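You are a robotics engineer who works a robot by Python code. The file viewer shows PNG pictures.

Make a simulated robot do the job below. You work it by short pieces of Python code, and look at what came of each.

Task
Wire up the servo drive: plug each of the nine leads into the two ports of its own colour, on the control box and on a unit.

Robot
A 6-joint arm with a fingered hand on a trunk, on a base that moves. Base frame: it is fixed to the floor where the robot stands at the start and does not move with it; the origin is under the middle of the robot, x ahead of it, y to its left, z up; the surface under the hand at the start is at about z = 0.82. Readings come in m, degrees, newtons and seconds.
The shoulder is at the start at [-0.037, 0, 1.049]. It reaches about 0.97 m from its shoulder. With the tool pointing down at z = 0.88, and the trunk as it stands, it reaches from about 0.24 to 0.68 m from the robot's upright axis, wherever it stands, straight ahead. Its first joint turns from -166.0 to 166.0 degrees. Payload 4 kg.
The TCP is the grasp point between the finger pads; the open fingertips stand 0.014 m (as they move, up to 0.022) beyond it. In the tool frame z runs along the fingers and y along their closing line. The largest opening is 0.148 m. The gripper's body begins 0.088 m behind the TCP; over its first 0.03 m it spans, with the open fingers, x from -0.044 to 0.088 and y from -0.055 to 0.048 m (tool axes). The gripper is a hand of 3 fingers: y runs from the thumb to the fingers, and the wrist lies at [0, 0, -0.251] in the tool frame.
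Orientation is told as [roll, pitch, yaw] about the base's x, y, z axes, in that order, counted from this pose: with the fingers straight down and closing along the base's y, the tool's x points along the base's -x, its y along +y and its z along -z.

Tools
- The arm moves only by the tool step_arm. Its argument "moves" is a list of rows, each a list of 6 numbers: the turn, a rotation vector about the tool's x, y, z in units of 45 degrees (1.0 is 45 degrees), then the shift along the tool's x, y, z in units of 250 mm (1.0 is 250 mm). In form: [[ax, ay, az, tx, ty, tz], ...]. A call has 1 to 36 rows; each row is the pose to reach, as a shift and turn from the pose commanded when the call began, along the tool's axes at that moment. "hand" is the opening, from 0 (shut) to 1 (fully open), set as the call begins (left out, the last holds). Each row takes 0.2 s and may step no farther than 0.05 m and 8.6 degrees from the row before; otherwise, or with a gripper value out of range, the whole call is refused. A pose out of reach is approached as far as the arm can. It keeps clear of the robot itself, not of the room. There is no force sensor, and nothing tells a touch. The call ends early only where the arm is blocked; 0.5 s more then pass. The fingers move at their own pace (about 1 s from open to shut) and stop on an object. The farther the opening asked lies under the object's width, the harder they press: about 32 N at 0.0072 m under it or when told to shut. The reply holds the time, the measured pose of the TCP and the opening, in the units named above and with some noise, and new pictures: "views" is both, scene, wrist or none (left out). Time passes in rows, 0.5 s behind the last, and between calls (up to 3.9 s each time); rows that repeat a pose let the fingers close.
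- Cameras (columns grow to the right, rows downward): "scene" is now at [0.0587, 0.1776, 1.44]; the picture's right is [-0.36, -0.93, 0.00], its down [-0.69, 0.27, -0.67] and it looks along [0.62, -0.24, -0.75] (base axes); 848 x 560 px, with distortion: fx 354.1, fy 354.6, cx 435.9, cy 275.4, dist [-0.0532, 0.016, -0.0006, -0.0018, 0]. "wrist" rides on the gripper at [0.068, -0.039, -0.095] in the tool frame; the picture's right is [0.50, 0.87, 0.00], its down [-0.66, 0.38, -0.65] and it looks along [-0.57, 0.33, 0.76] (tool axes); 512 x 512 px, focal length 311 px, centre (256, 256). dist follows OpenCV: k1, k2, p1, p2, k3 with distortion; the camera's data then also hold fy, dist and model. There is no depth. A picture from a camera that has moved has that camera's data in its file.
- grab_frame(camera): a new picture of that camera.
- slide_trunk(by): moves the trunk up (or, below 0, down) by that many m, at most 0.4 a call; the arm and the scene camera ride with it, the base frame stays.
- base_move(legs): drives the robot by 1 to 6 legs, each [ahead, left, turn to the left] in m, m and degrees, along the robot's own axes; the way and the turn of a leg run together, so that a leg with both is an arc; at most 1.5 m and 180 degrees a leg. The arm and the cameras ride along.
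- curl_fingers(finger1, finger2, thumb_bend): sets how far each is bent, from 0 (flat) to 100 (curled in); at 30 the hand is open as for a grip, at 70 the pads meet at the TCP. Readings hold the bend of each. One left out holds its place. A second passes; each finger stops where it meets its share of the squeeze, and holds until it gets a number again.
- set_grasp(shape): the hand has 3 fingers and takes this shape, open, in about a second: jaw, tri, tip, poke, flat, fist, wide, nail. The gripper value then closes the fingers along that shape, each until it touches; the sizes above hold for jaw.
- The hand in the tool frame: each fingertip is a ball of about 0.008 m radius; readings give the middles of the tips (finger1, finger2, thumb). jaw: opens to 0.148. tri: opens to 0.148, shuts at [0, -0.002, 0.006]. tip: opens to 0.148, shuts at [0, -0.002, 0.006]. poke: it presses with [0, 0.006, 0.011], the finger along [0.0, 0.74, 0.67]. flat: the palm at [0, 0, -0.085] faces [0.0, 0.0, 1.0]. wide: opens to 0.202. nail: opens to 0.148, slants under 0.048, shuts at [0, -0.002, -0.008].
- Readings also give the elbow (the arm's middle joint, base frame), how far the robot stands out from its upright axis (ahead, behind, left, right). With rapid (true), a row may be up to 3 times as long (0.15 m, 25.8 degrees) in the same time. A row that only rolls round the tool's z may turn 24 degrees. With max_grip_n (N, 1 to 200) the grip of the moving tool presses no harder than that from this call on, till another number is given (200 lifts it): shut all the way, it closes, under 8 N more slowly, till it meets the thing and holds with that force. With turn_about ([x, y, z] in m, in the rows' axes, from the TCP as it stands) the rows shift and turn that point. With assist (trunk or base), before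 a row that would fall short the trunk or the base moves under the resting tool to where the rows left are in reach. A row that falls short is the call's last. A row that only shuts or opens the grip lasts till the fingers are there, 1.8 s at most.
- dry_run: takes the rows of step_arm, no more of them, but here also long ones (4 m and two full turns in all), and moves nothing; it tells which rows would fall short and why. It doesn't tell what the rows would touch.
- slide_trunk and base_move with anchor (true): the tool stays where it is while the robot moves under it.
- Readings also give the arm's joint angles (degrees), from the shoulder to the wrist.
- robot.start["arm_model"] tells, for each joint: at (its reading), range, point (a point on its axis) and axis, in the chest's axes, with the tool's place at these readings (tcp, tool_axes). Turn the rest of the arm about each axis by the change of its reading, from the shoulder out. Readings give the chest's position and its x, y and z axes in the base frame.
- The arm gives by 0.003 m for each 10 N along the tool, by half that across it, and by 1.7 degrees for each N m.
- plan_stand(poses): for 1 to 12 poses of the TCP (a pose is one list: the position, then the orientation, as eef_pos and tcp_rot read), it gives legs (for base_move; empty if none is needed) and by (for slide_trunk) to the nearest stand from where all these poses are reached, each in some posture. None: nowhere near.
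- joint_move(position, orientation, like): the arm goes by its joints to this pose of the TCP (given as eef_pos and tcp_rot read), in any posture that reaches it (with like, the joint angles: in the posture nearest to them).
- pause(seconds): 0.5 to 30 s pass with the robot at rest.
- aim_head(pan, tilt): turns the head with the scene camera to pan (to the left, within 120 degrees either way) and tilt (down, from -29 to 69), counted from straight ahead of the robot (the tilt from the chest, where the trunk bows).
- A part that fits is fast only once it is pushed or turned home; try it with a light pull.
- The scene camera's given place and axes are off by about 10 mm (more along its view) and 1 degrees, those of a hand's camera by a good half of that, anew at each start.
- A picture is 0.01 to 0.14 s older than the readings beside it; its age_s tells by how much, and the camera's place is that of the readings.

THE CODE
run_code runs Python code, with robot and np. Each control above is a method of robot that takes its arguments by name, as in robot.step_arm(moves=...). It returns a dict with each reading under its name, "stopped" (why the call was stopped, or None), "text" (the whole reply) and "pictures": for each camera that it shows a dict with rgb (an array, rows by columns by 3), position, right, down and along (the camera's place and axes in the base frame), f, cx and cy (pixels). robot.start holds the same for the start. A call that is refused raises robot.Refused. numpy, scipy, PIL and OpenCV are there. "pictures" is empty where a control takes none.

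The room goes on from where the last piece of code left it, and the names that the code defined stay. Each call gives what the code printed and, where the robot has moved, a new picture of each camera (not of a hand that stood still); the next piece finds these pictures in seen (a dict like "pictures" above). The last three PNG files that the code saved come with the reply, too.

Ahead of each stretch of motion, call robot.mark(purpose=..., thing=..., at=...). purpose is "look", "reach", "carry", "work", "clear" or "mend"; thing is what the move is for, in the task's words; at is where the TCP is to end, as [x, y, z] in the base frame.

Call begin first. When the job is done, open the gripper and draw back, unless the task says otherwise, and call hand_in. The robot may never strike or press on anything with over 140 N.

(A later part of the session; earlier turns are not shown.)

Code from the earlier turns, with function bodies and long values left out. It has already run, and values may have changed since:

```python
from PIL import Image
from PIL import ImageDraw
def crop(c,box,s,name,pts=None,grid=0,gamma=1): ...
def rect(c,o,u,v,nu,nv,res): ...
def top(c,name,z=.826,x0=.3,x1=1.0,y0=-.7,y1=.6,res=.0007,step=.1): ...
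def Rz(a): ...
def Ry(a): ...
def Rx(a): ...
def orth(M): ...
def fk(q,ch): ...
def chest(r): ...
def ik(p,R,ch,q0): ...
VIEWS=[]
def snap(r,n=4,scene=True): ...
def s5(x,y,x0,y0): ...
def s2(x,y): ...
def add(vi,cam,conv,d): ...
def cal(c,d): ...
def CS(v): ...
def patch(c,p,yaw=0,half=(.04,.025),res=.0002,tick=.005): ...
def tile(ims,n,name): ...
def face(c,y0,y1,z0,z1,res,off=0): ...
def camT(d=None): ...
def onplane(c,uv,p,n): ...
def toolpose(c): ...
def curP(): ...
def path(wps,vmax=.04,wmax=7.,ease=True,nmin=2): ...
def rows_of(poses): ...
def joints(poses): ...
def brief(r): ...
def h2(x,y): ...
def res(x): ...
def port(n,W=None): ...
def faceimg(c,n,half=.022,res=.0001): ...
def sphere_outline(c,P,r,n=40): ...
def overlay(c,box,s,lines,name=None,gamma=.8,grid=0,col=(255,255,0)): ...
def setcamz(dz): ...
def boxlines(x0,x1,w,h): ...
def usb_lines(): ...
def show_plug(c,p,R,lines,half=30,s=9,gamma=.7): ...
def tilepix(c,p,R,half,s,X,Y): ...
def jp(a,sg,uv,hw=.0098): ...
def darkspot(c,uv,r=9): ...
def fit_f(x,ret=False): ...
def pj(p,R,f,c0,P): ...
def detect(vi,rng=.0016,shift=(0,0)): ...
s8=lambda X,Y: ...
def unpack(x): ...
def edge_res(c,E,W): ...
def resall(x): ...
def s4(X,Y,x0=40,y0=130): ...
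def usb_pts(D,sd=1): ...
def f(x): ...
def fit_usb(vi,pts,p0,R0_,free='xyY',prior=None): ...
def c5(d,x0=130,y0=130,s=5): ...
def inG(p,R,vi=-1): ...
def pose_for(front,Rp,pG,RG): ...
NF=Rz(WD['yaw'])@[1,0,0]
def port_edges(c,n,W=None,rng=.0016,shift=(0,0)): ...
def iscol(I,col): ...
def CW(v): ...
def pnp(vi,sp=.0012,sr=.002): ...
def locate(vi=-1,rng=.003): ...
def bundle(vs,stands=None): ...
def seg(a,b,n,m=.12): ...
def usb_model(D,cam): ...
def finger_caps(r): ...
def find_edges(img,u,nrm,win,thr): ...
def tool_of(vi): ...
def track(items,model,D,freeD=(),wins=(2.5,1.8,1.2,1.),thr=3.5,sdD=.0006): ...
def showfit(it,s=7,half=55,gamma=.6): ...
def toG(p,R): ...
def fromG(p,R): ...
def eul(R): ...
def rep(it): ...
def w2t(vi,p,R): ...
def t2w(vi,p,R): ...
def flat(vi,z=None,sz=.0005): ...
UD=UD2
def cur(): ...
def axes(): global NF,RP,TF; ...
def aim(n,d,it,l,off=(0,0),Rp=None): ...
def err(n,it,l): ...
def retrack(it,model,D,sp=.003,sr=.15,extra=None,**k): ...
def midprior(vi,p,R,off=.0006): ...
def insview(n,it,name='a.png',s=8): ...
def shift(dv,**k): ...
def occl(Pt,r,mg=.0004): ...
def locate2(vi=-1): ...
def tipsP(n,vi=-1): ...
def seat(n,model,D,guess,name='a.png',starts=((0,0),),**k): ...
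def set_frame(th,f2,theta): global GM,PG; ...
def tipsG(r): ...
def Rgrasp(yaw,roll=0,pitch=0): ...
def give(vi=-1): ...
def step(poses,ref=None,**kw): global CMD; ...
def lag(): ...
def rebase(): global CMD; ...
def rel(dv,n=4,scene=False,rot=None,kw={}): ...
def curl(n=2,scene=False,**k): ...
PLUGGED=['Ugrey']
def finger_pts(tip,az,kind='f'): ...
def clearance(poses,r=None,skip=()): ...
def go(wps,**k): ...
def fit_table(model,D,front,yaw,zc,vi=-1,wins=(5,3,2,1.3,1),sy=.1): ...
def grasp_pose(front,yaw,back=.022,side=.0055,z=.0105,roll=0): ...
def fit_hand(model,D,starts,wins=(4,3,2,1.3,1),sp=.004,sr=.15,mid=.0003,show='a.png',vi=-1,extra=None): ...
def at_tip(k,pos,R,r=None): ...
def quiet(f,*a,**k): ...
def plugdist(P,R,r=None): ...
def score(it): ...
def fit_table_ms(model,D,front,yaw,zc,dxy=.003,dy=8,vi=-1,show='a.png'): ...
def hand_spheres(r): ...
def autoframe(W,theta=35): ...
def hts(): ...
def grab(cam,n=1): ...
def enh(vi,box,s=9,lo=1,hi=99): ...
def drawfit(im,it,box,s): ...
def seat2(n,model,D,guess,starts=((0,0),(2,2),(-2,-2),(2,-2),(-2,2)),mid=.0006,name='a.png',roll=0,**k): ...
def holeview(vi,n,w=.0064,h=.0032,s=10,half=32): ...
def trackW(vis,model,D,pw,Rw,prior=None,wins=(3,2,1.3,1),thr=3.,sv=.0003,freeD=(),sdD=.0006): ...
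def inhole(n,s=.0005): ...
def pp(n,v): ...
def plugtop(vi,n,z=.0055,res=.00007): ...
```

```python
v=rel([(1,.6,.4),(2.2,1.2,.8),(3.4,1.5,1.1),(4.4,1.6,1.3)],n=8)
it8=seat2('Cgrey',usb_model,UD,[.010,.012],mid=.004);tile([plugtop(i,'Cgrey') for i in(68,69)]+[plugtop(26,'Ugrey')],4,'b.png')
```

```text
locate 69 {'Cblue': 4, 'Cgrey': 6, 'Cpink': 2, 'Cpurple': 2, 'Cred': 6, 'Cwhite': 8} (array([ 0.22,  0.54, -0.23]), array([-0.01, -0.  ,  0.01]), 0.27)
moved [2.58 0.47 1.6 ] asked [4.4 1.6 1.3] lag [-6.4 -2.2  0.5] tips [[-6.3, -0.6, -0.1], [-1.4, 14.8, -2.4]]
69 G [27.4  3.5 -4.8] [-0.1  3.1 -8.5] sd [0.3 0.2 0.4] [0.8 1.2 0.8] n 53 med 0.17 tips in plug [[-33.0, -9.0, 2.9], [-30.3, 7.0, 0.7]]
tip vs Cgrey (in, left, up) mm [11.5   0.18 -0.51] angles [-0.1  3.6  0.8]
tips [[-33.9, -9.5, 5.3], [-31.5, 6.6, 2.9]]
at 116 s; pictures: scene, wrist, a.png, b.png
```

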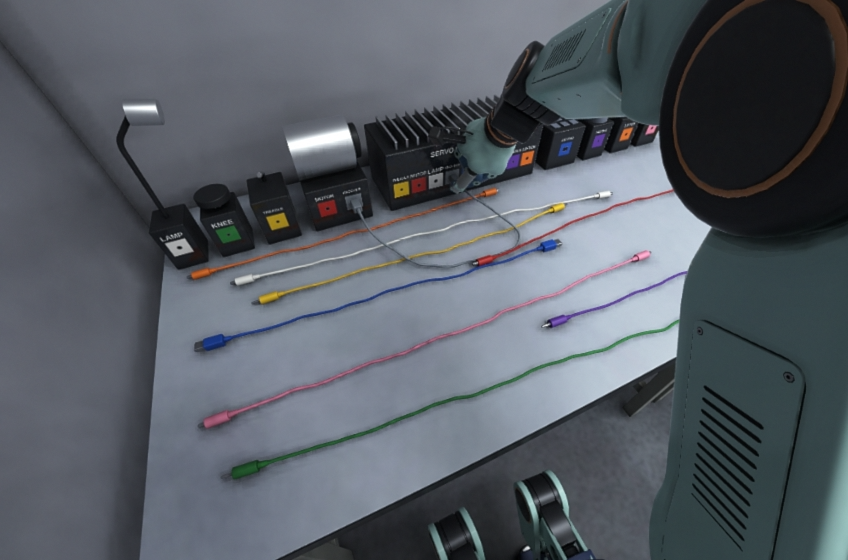

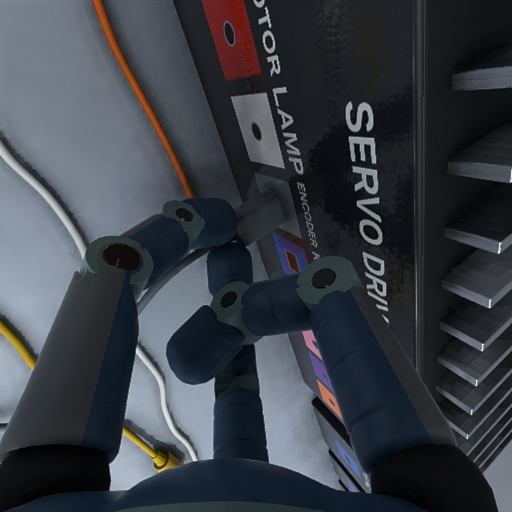

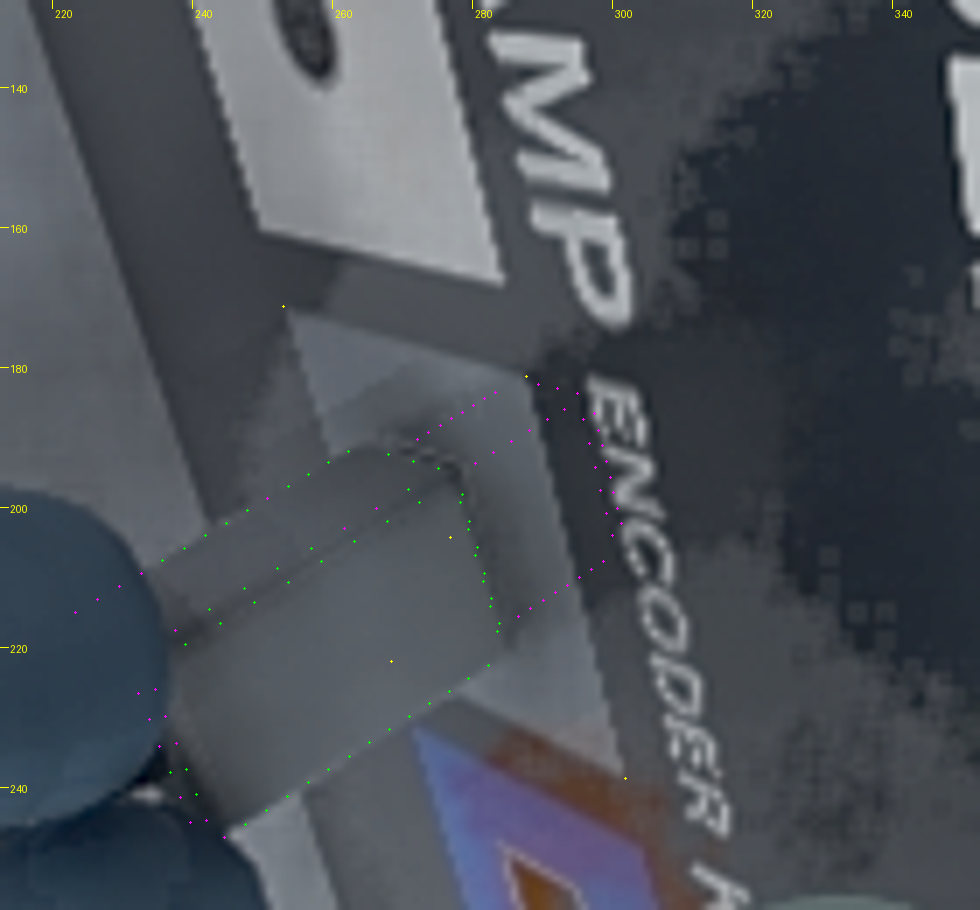

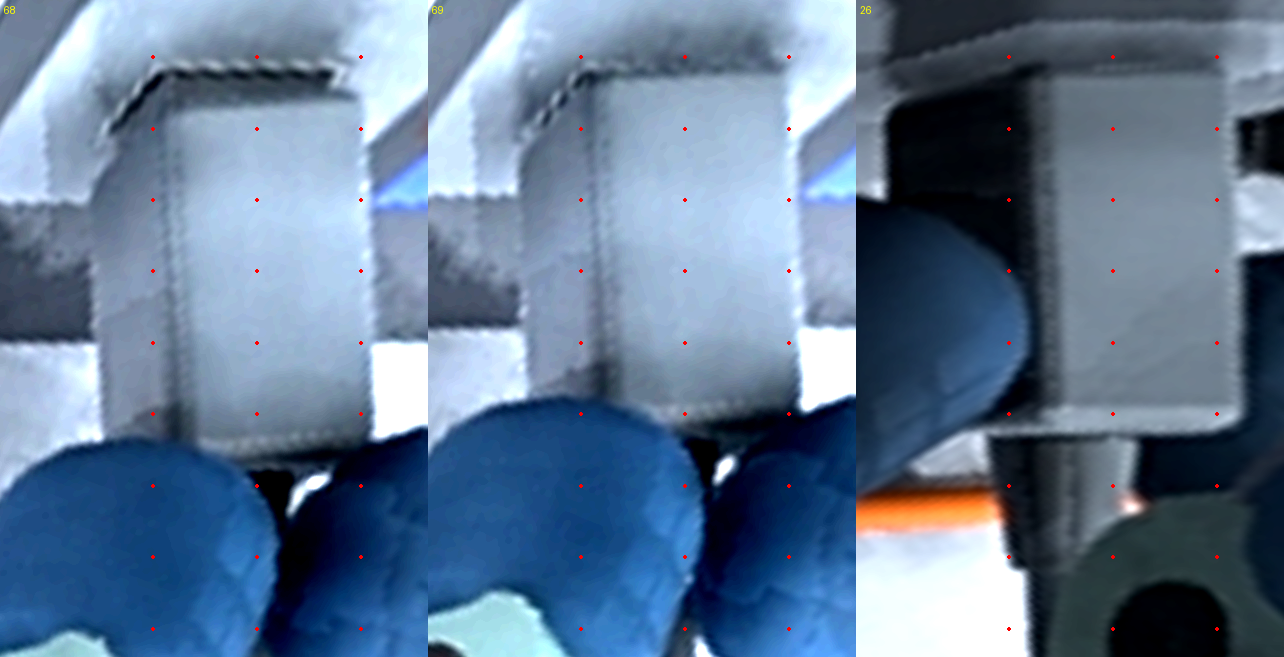

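```python
v=rel([(.6,-.3,-.4),(1.2,-.6,-.9),(1.5,-.8,-1.3)],n=8)
i0=len(VIEWS)-1
v=rel([(-3,0,-.6),(-8,0,-1.6),(-12,0,-2.3),(-14.5,0,-2.6),(-15.5,0,-2.6)],n=8)
it8=seat2('Cgrey',usb_model,UD,[.010,.012],mid=.004);tile([plugtop(i,'Cgrey') for i in(69,i0,i0+1)]+[plugtop(29,'Ugrey')],4,'b.png')
```

```text
locate 70 {'Cblue': 2, 'Cgrey': 6, 'Cpink': 2, 'Cpurple': 2, 'Cred': 6, 'Cwhite': 8} (array([-0.5 , -1.35, -1.28]), array([-0.02,  0.08, -0.06]), 0.28)
moved [ 0.87  0.31 -0.42] asked [ 1.5 -0.8 -1.3] lag [-7.  -1.1  1.4] tips [[-6.8, 0.7, -0.3], [-1.6, 16.2, -3.2]]
locate 71 {'Cblue': 4, 'Cgrey': 6, 'Cred': 6, 'Cwhite': 8} (array([ 0.2 , -0.06, -0.88]), array([-0.  ,  0.05, -0.06]), 0.27)
moved [-8.22  0.52 -3.9 ] asked [-15.5   0.   -2.6] lag [ 0.2 -0.7  0.3] tips [[0.1, -3.6, 2.9], [-0.8, 12.6, -0.5]]
71 G [33.5  1.8 -0.4] [-1.5  7.4 -9.3] sd [0.3 0.2 0.4] [0.7 0.7 0.5] n 63 med 0.2 tips in plug [[-32.3, -10.7, -1.1], [-35.3, 5.2, -4.5]]
tip vs Cgrey (in, left, up) mm [10.42  0.06 -1.08] angles [-1.4  7.4 -0.1]
tips [[-34.5, -10.6, 3.9], [-37.9, 5.3, 0.5]]
at 118 s; pictures: scene, wrist, a.png, b.png
```

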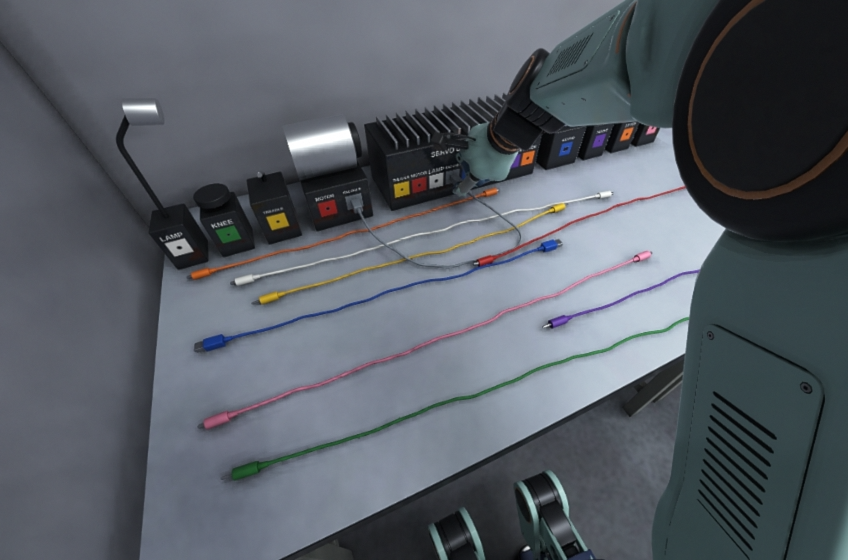

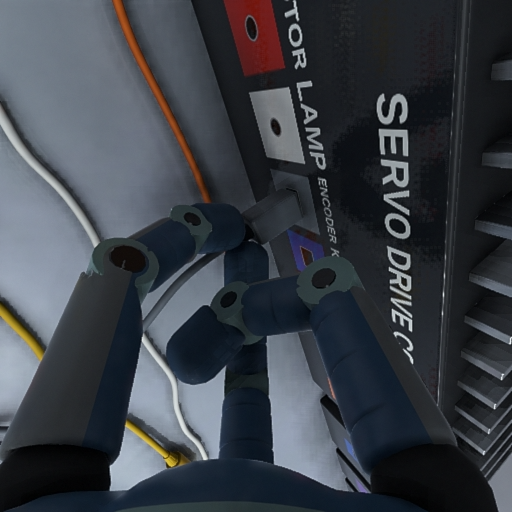

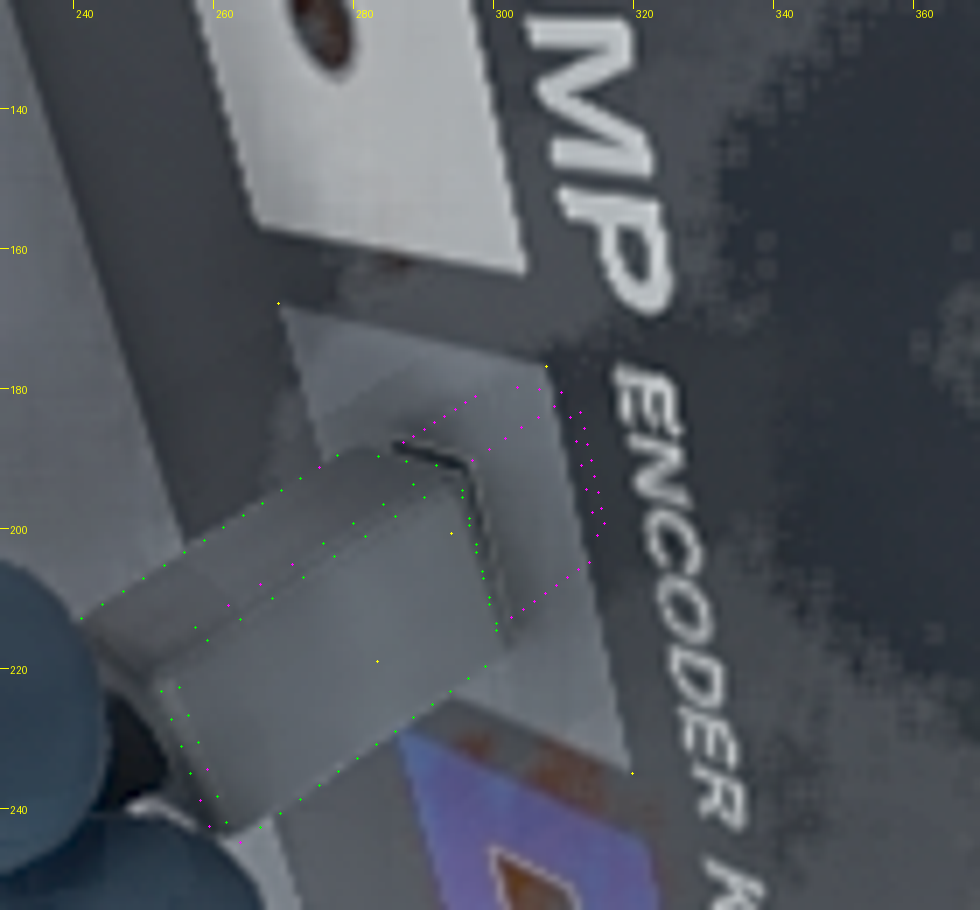

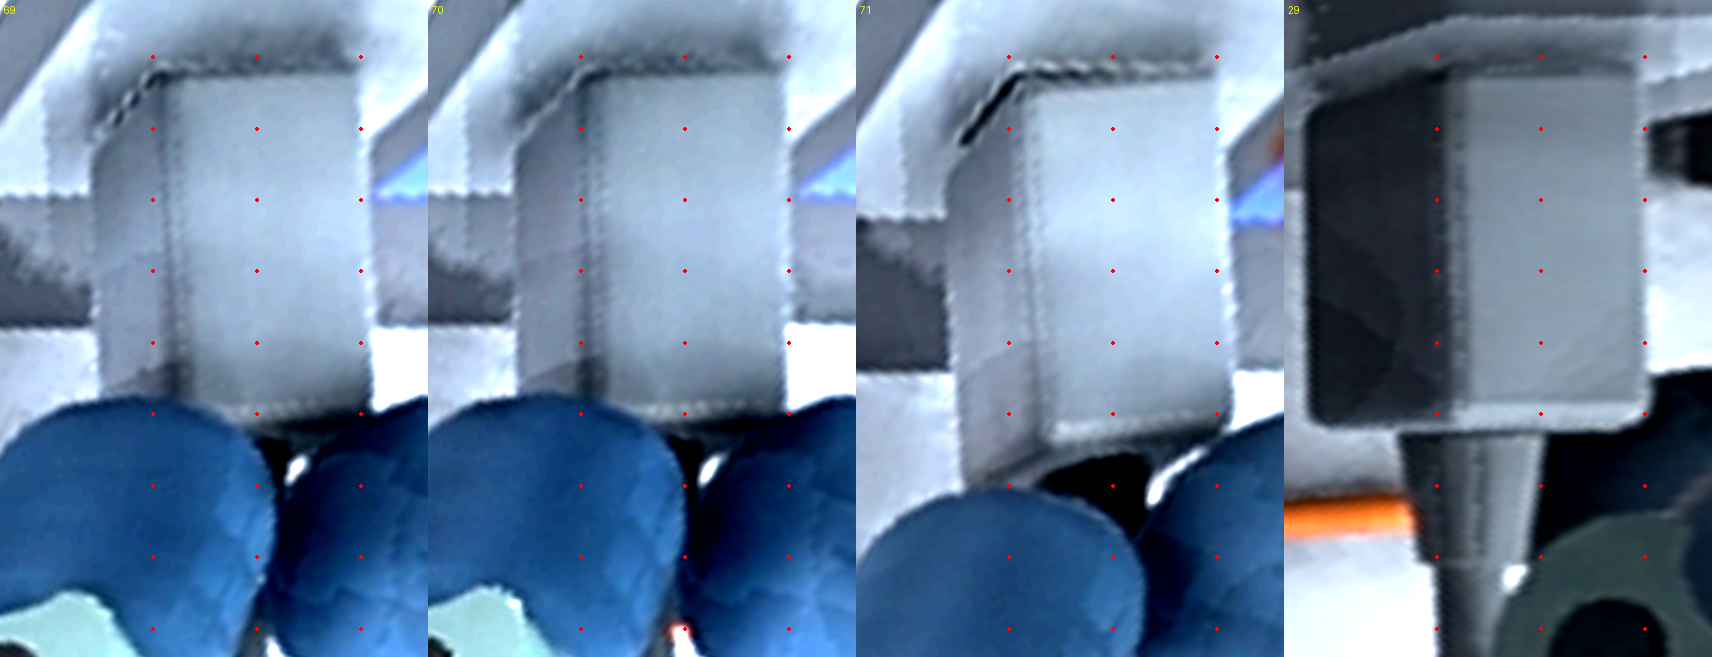

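```python
v=rel([(-1,1,0),(-2.2,1.8,0),(-3.2,2,0)],n=8)
it8=seat2('Cgrey',usb_model,UD,[.010,.012],mid=.004);tile([plugtop(i,'Cgrey') for i in(70,71,72)]+[plugtop(28,'Ugrey')],4,'b.png')
```

```text
locate 72 {'Cblue': 4, 'Cgrey': 6, 'Cred': 6, 'Cwhite': 8} (array([0.42, 0.28, 0.47]), array([-0.01,  0.04, -0.04]), 0.26)
moved [-2.87  2.09 -1.61] asked [-3.2  2.   0. ] lag [ 0.6 -0.6 -1.3] tips [[0.6, -4.0, 4.6], [-1.4, 11.1, -0.2]]
72 G [36.7 -0.5  0.9] [-1.7  1.1 -8.6] sd [0.3 0.2 0.4] [0.8 0.7 0.6] n 66 med 0.24 tips in plug [[-35.2, -9.0, 2.8], [-39.4, 5.8, -1.7]]
tip vs Cgrey (in, left, up) mm [11.12  0.56  0.05] angles [-1.7  1.1  0.5]
tips [[-36.8, -8.8, 4.0], [-41.1, 5.8, -0.8]]
at 119 s; pictures: scene, wrist, a.png, b.png
```

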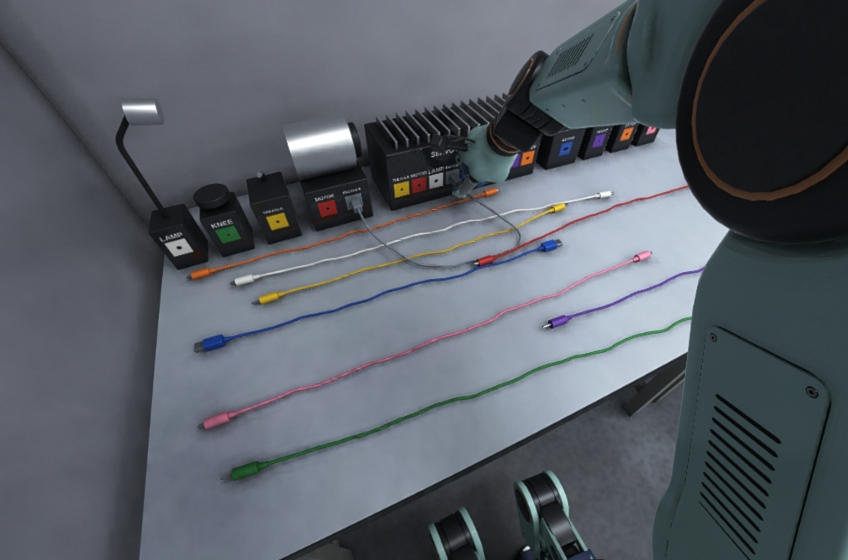

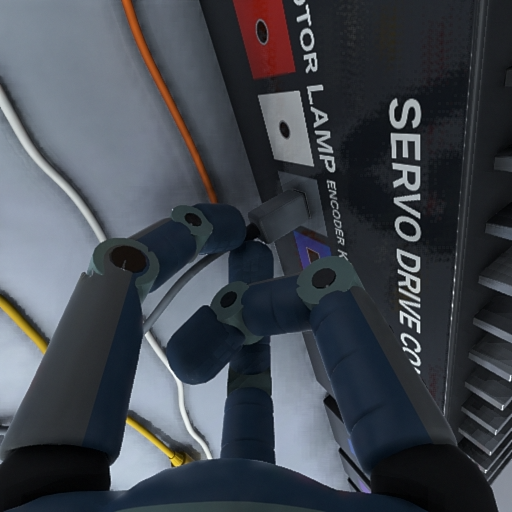

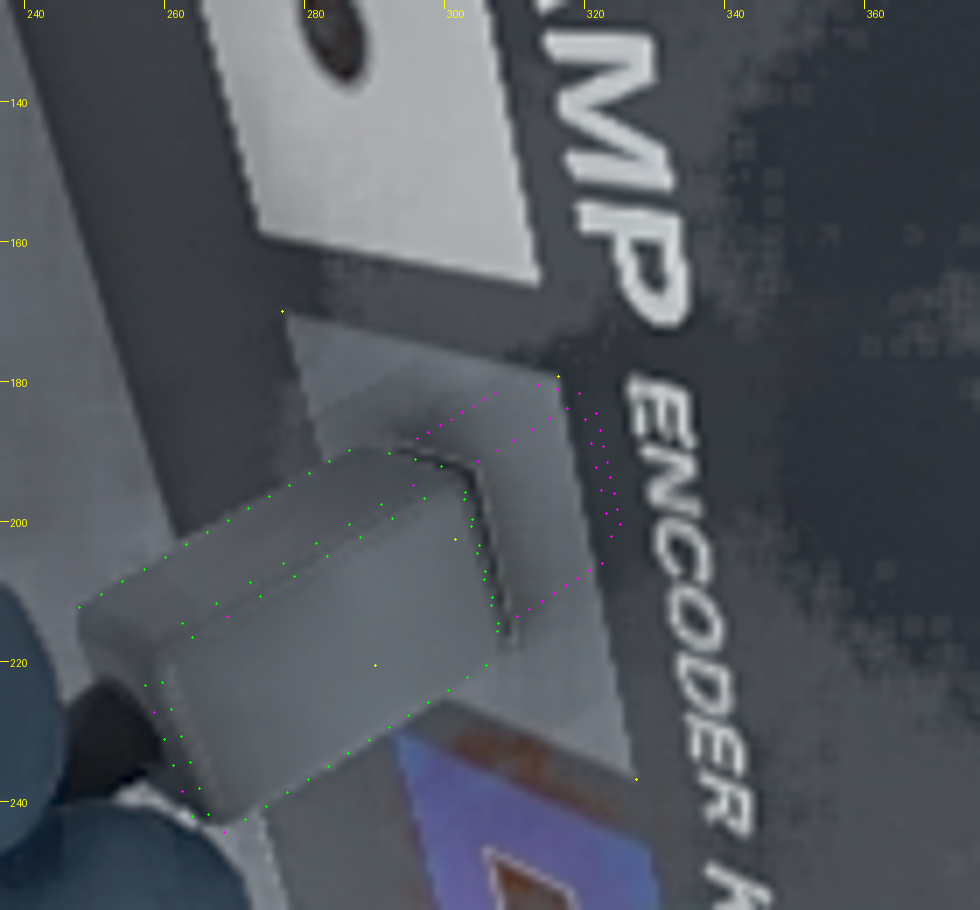

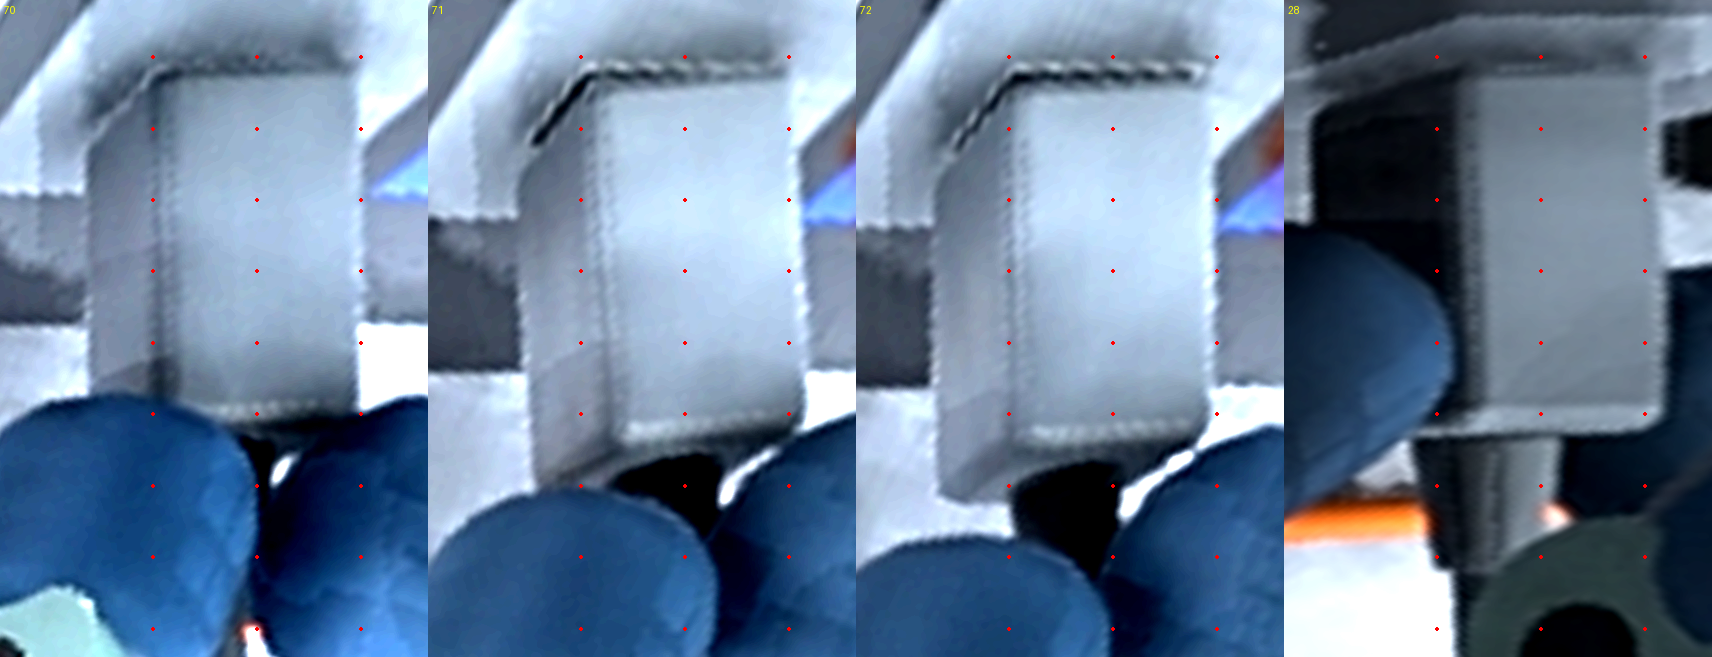

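```python
v=rel([(2.5,0,.2),(6,-.3,.9),(9.5,-.7,1.8),(12.5,-1,2.6),(14.8,-1.2,3.1),(16,-1.2,3.3)],n=8)
it8=seat2('Cgrey',usb_model,UD,[.011,.012],mid=.004);tile([plugtop(i,'Cgrey') for i in(70,72,73)]+[plugtop(28,'Ugrey')],4,'b.png')
```

```text
locate 73 {'Cblue': 4, 'Cgrey': 6, 'Cpink': 2, 'Cpurple': 2, 'Cred': 6, 'Cwhite': 8} (array([0.62, 0.42, 0.48]), array([0.  , 0.02, 0.07]), 0.27)
moved [ 9.23 -1.4   4.77] asked [16.  -1.2  3.3] lag [-6.2 -0.8  0.2] tips [[-6.0, -0.3, 0.2], [-1.1, 14.0, -1.8]]
73 G [28.4  2.  -3.7] [ 5.7 -0.3 -9.7] sd [0.3 0.3 0.4] [0.7 1.1 0.9] n 56 med 0.19 tips in plug [[-33.5, -7.6, 4.9], [-31.1, 7.1, 1.4]]
tip vs Cgrey (in, left, up) mm [11.77  0.04  0.1 ] angles [ 5.6  0.2 -0.5]
tips [[-34.6, -7.6, 4.4], [-32.1, 7.3, 2.4]]
at 121 s; pictures: scene, wrist, a.png, b.png
```

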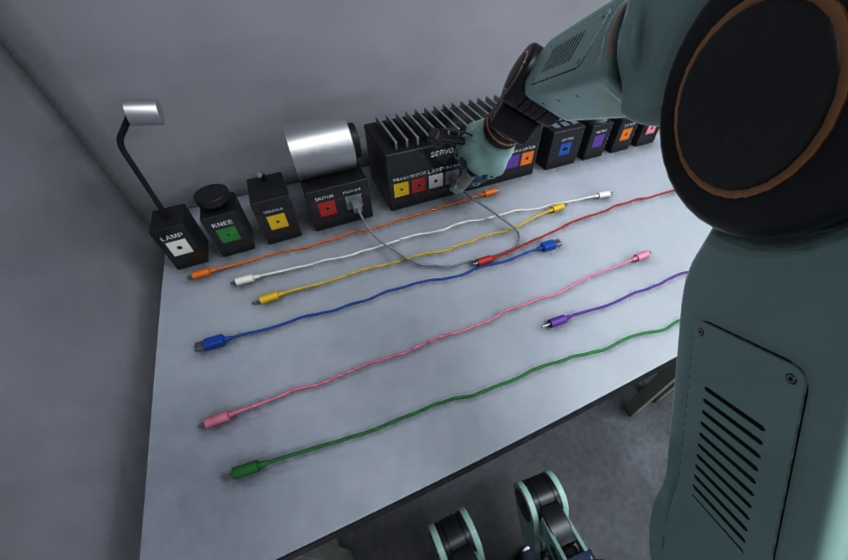

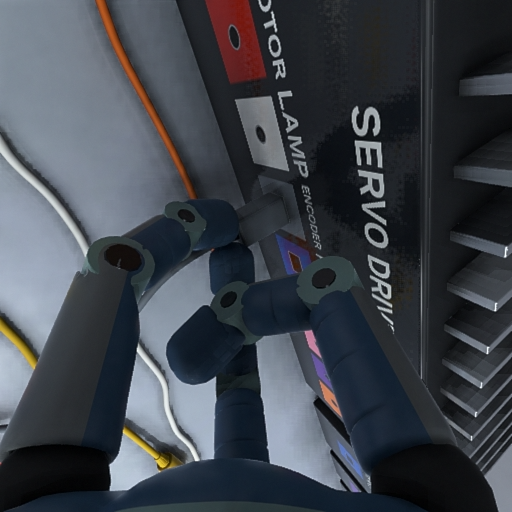

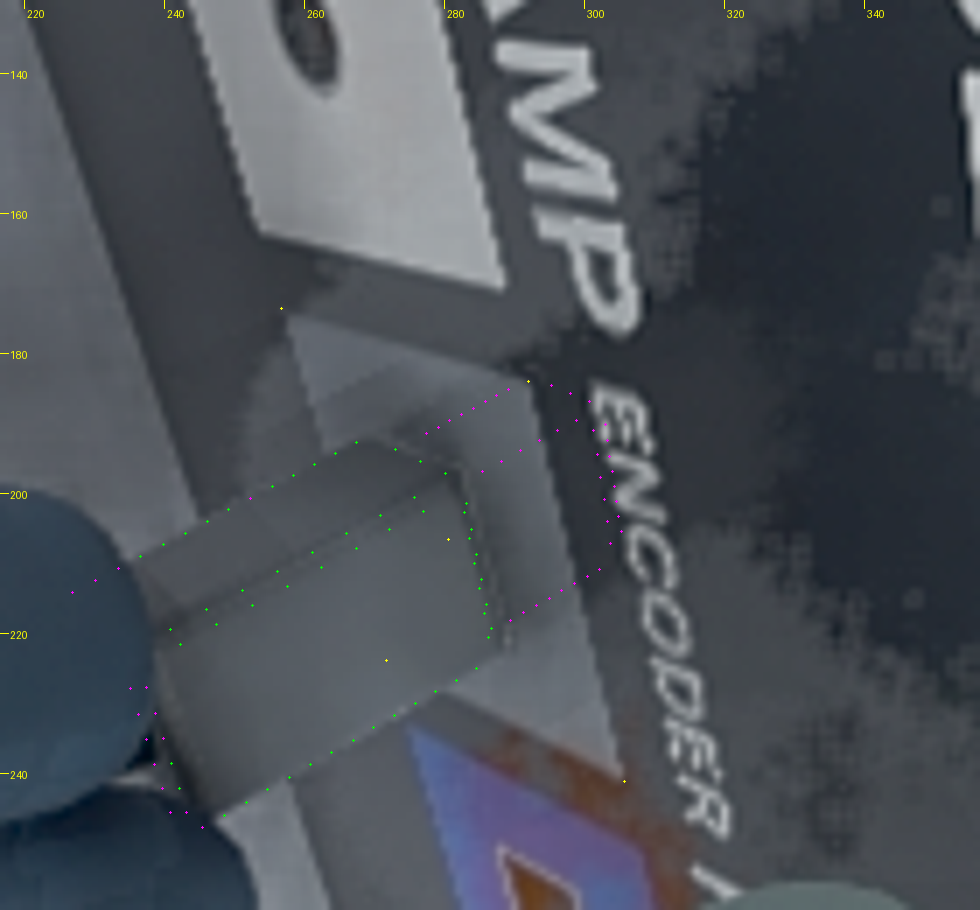

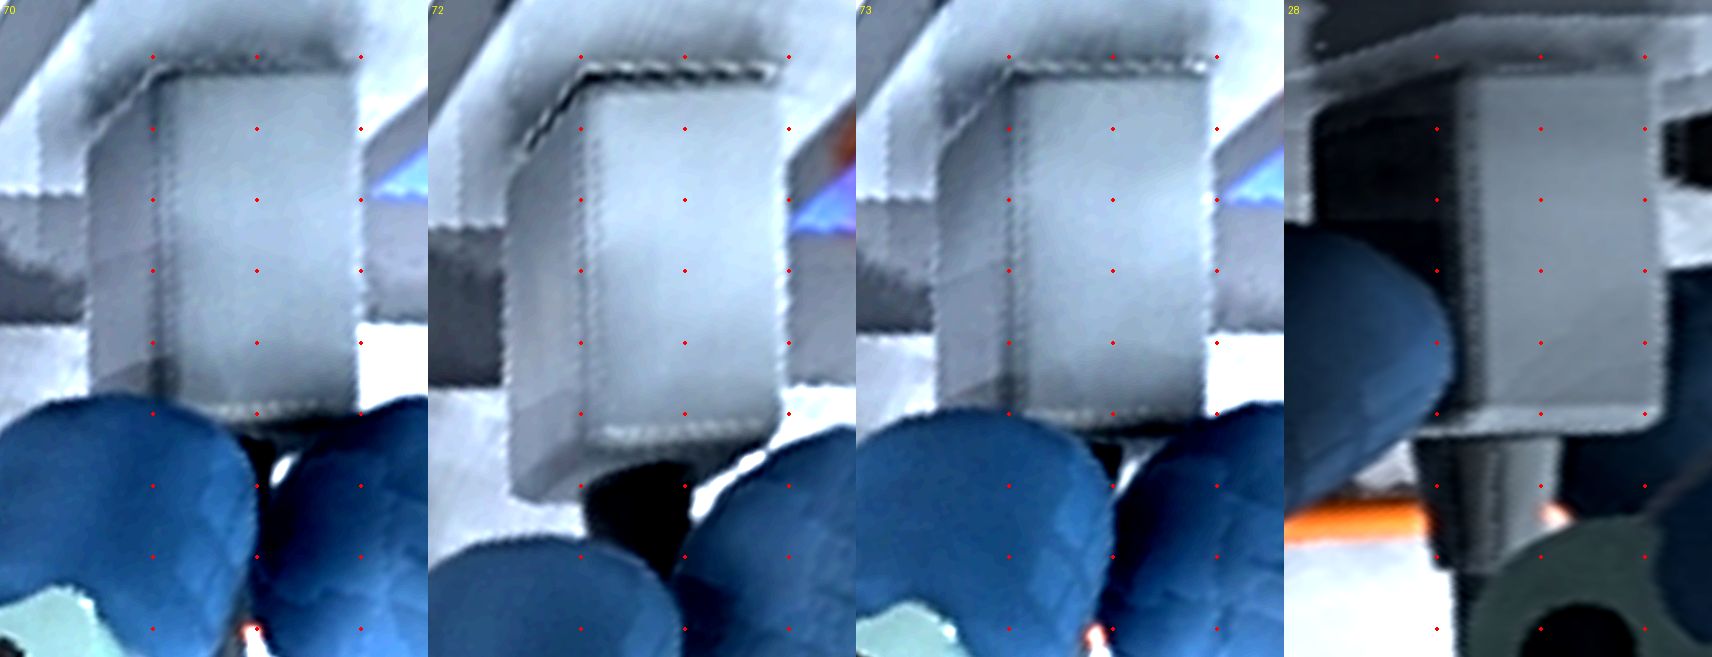

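```python
robot.mark(purpose='clear',thing='grey plug in the control box',at=list(np.round(cur()[0]-NF*.006,3)))
P,R=curP();r=step([(P+RP@np.array(d)/1000,R) for d in[(-3,0,-.5),(-8,.3,-1.4),(-11.5,.6,-2)]])
v=curl(finger2=61,n=6,scene=True);PLUGGED.append('Cgrey')
tile([plugtop(i,'Cgrey') for i in(72,73,74)],4,'b.png')
top(CS(v),'c.png',x0=.38,x1=.88,y0=-.62,y1=.52,res=.0006,step=.05)
c=CS(v)
```

```text
locate 74 {'Cblue': 4, 'Cgrey': 6, 'Cred': 6, 'Cwhite': 8} (array([0.1 , 0.74, 0.81]), array([-0.  ,  0.02,  0.03]), 0.28)
bend [100.0, 61.0, 70.0] tips [[-5.6, -19.3, -2.6], [-1.1, 12.0, -1.0]] lag [-0.9 -0.4  0.3]
at 123 s; pictures: scene, wrist, b.png, c.png
```

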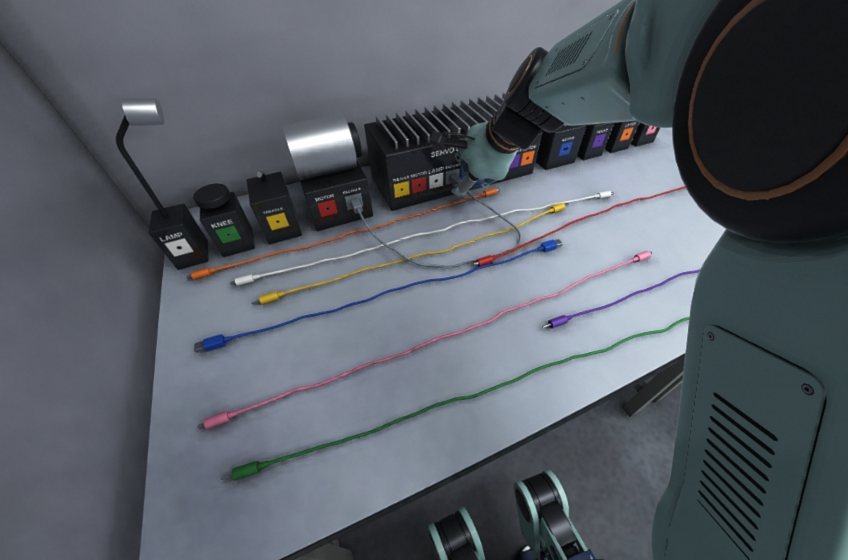

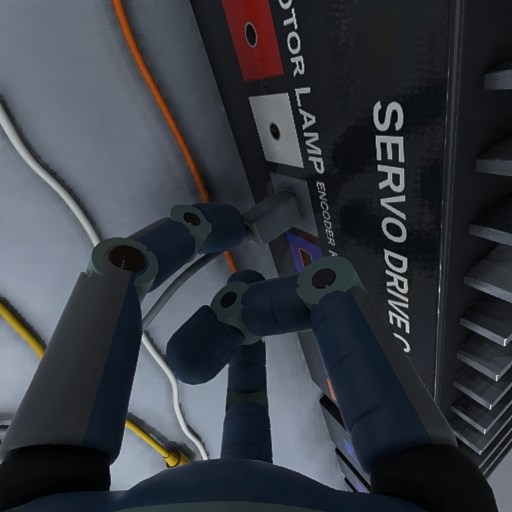

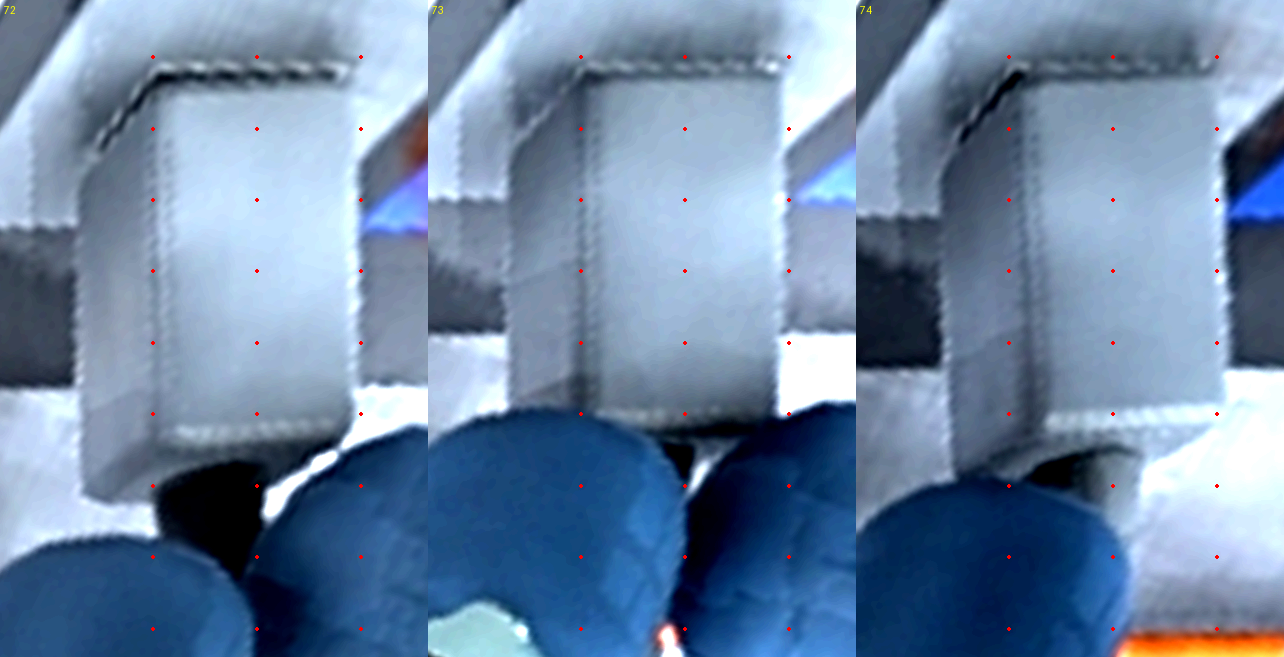

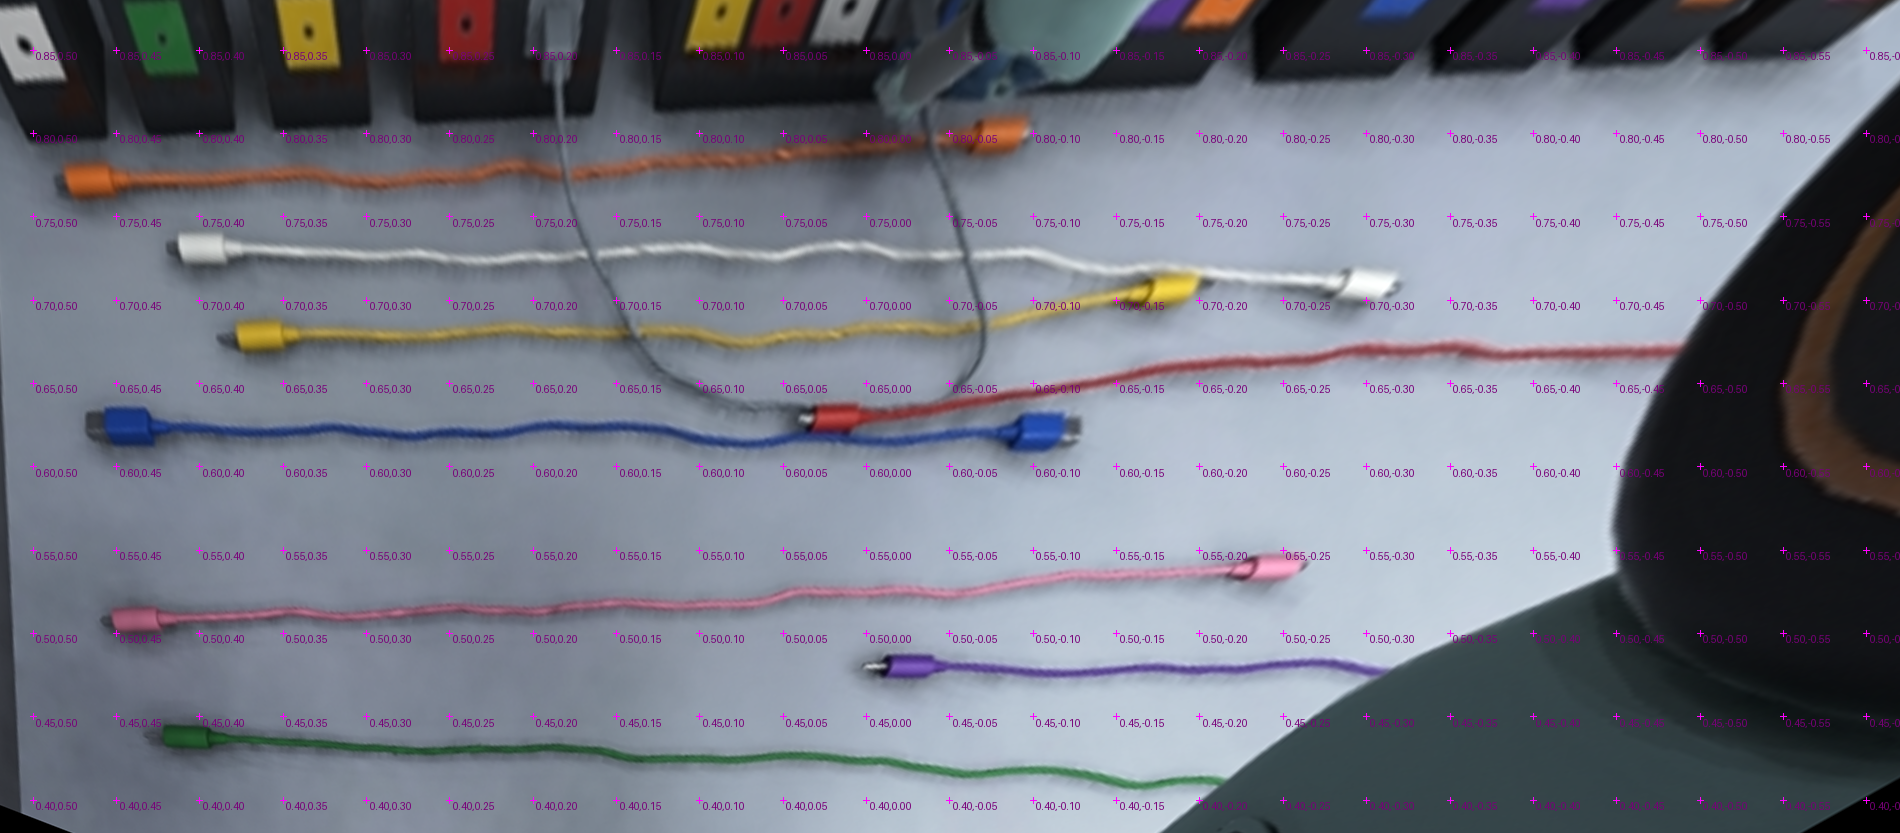

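```python
ct=camT()
for nm_,uv,xo in[('thDIP',(190.5,218),.0085),('thPIP',(126.5,257),.0105),('thDIP r19',(171,212),.0085),('thPIP r19',(94,250),.0105)]:
    p=onplane(ct,uv,np.array([xo,0,0]),np.array([1.,0,0]));print(nm_,(p*1000).round(1))
print(VIEWS[-1]['r']['fingertips'])
# outline of the thumb on its mid-plane
c=dict(ct);c['rgb']=VIEWS[56]['w']['rgb']
a=rect(c,[0,-.075,.03],[0,1,0],[0,0,-1],800,800,.000125);im=Image.fromarray((255*(a/255)**.55).astype('u1'));d=ImageDraw.Draw(im)
for y in np.arange(-.07,.03,.01):
    for z in np.arange(-.06,.03,.01):
        X,Y=(y+.075)/.000125,(.03-z)/.000125;d.ellipse([X-2,Y-2,X+2,Y+2],fill=(255,255,0));d.text((X+3,Y),'%d,%d'%(round(y*1000),round(z*1000)),fill=(255,255,0))
im.save('a.png');crop(VIEWS[74]['w'],(70,180,330,400),4,'b.png',gamma=.55,grid=20)
```

```text
thDIP [  8.5 -28.6  -8.9]
thPIP [ 10.5 -42.5 -40.2]
thDIP r19 [  8.5 -35.7 -10.4]
thPIP r19 [ 10.5 -50.3 -42. ]
[[-0.0184, -0.01, -0.0456], [-0.0228, 0.0109, 0.0042], [-0.0009, -0.0118, 0.0062]]
at 123 s; pictures: a.png, b.png
```

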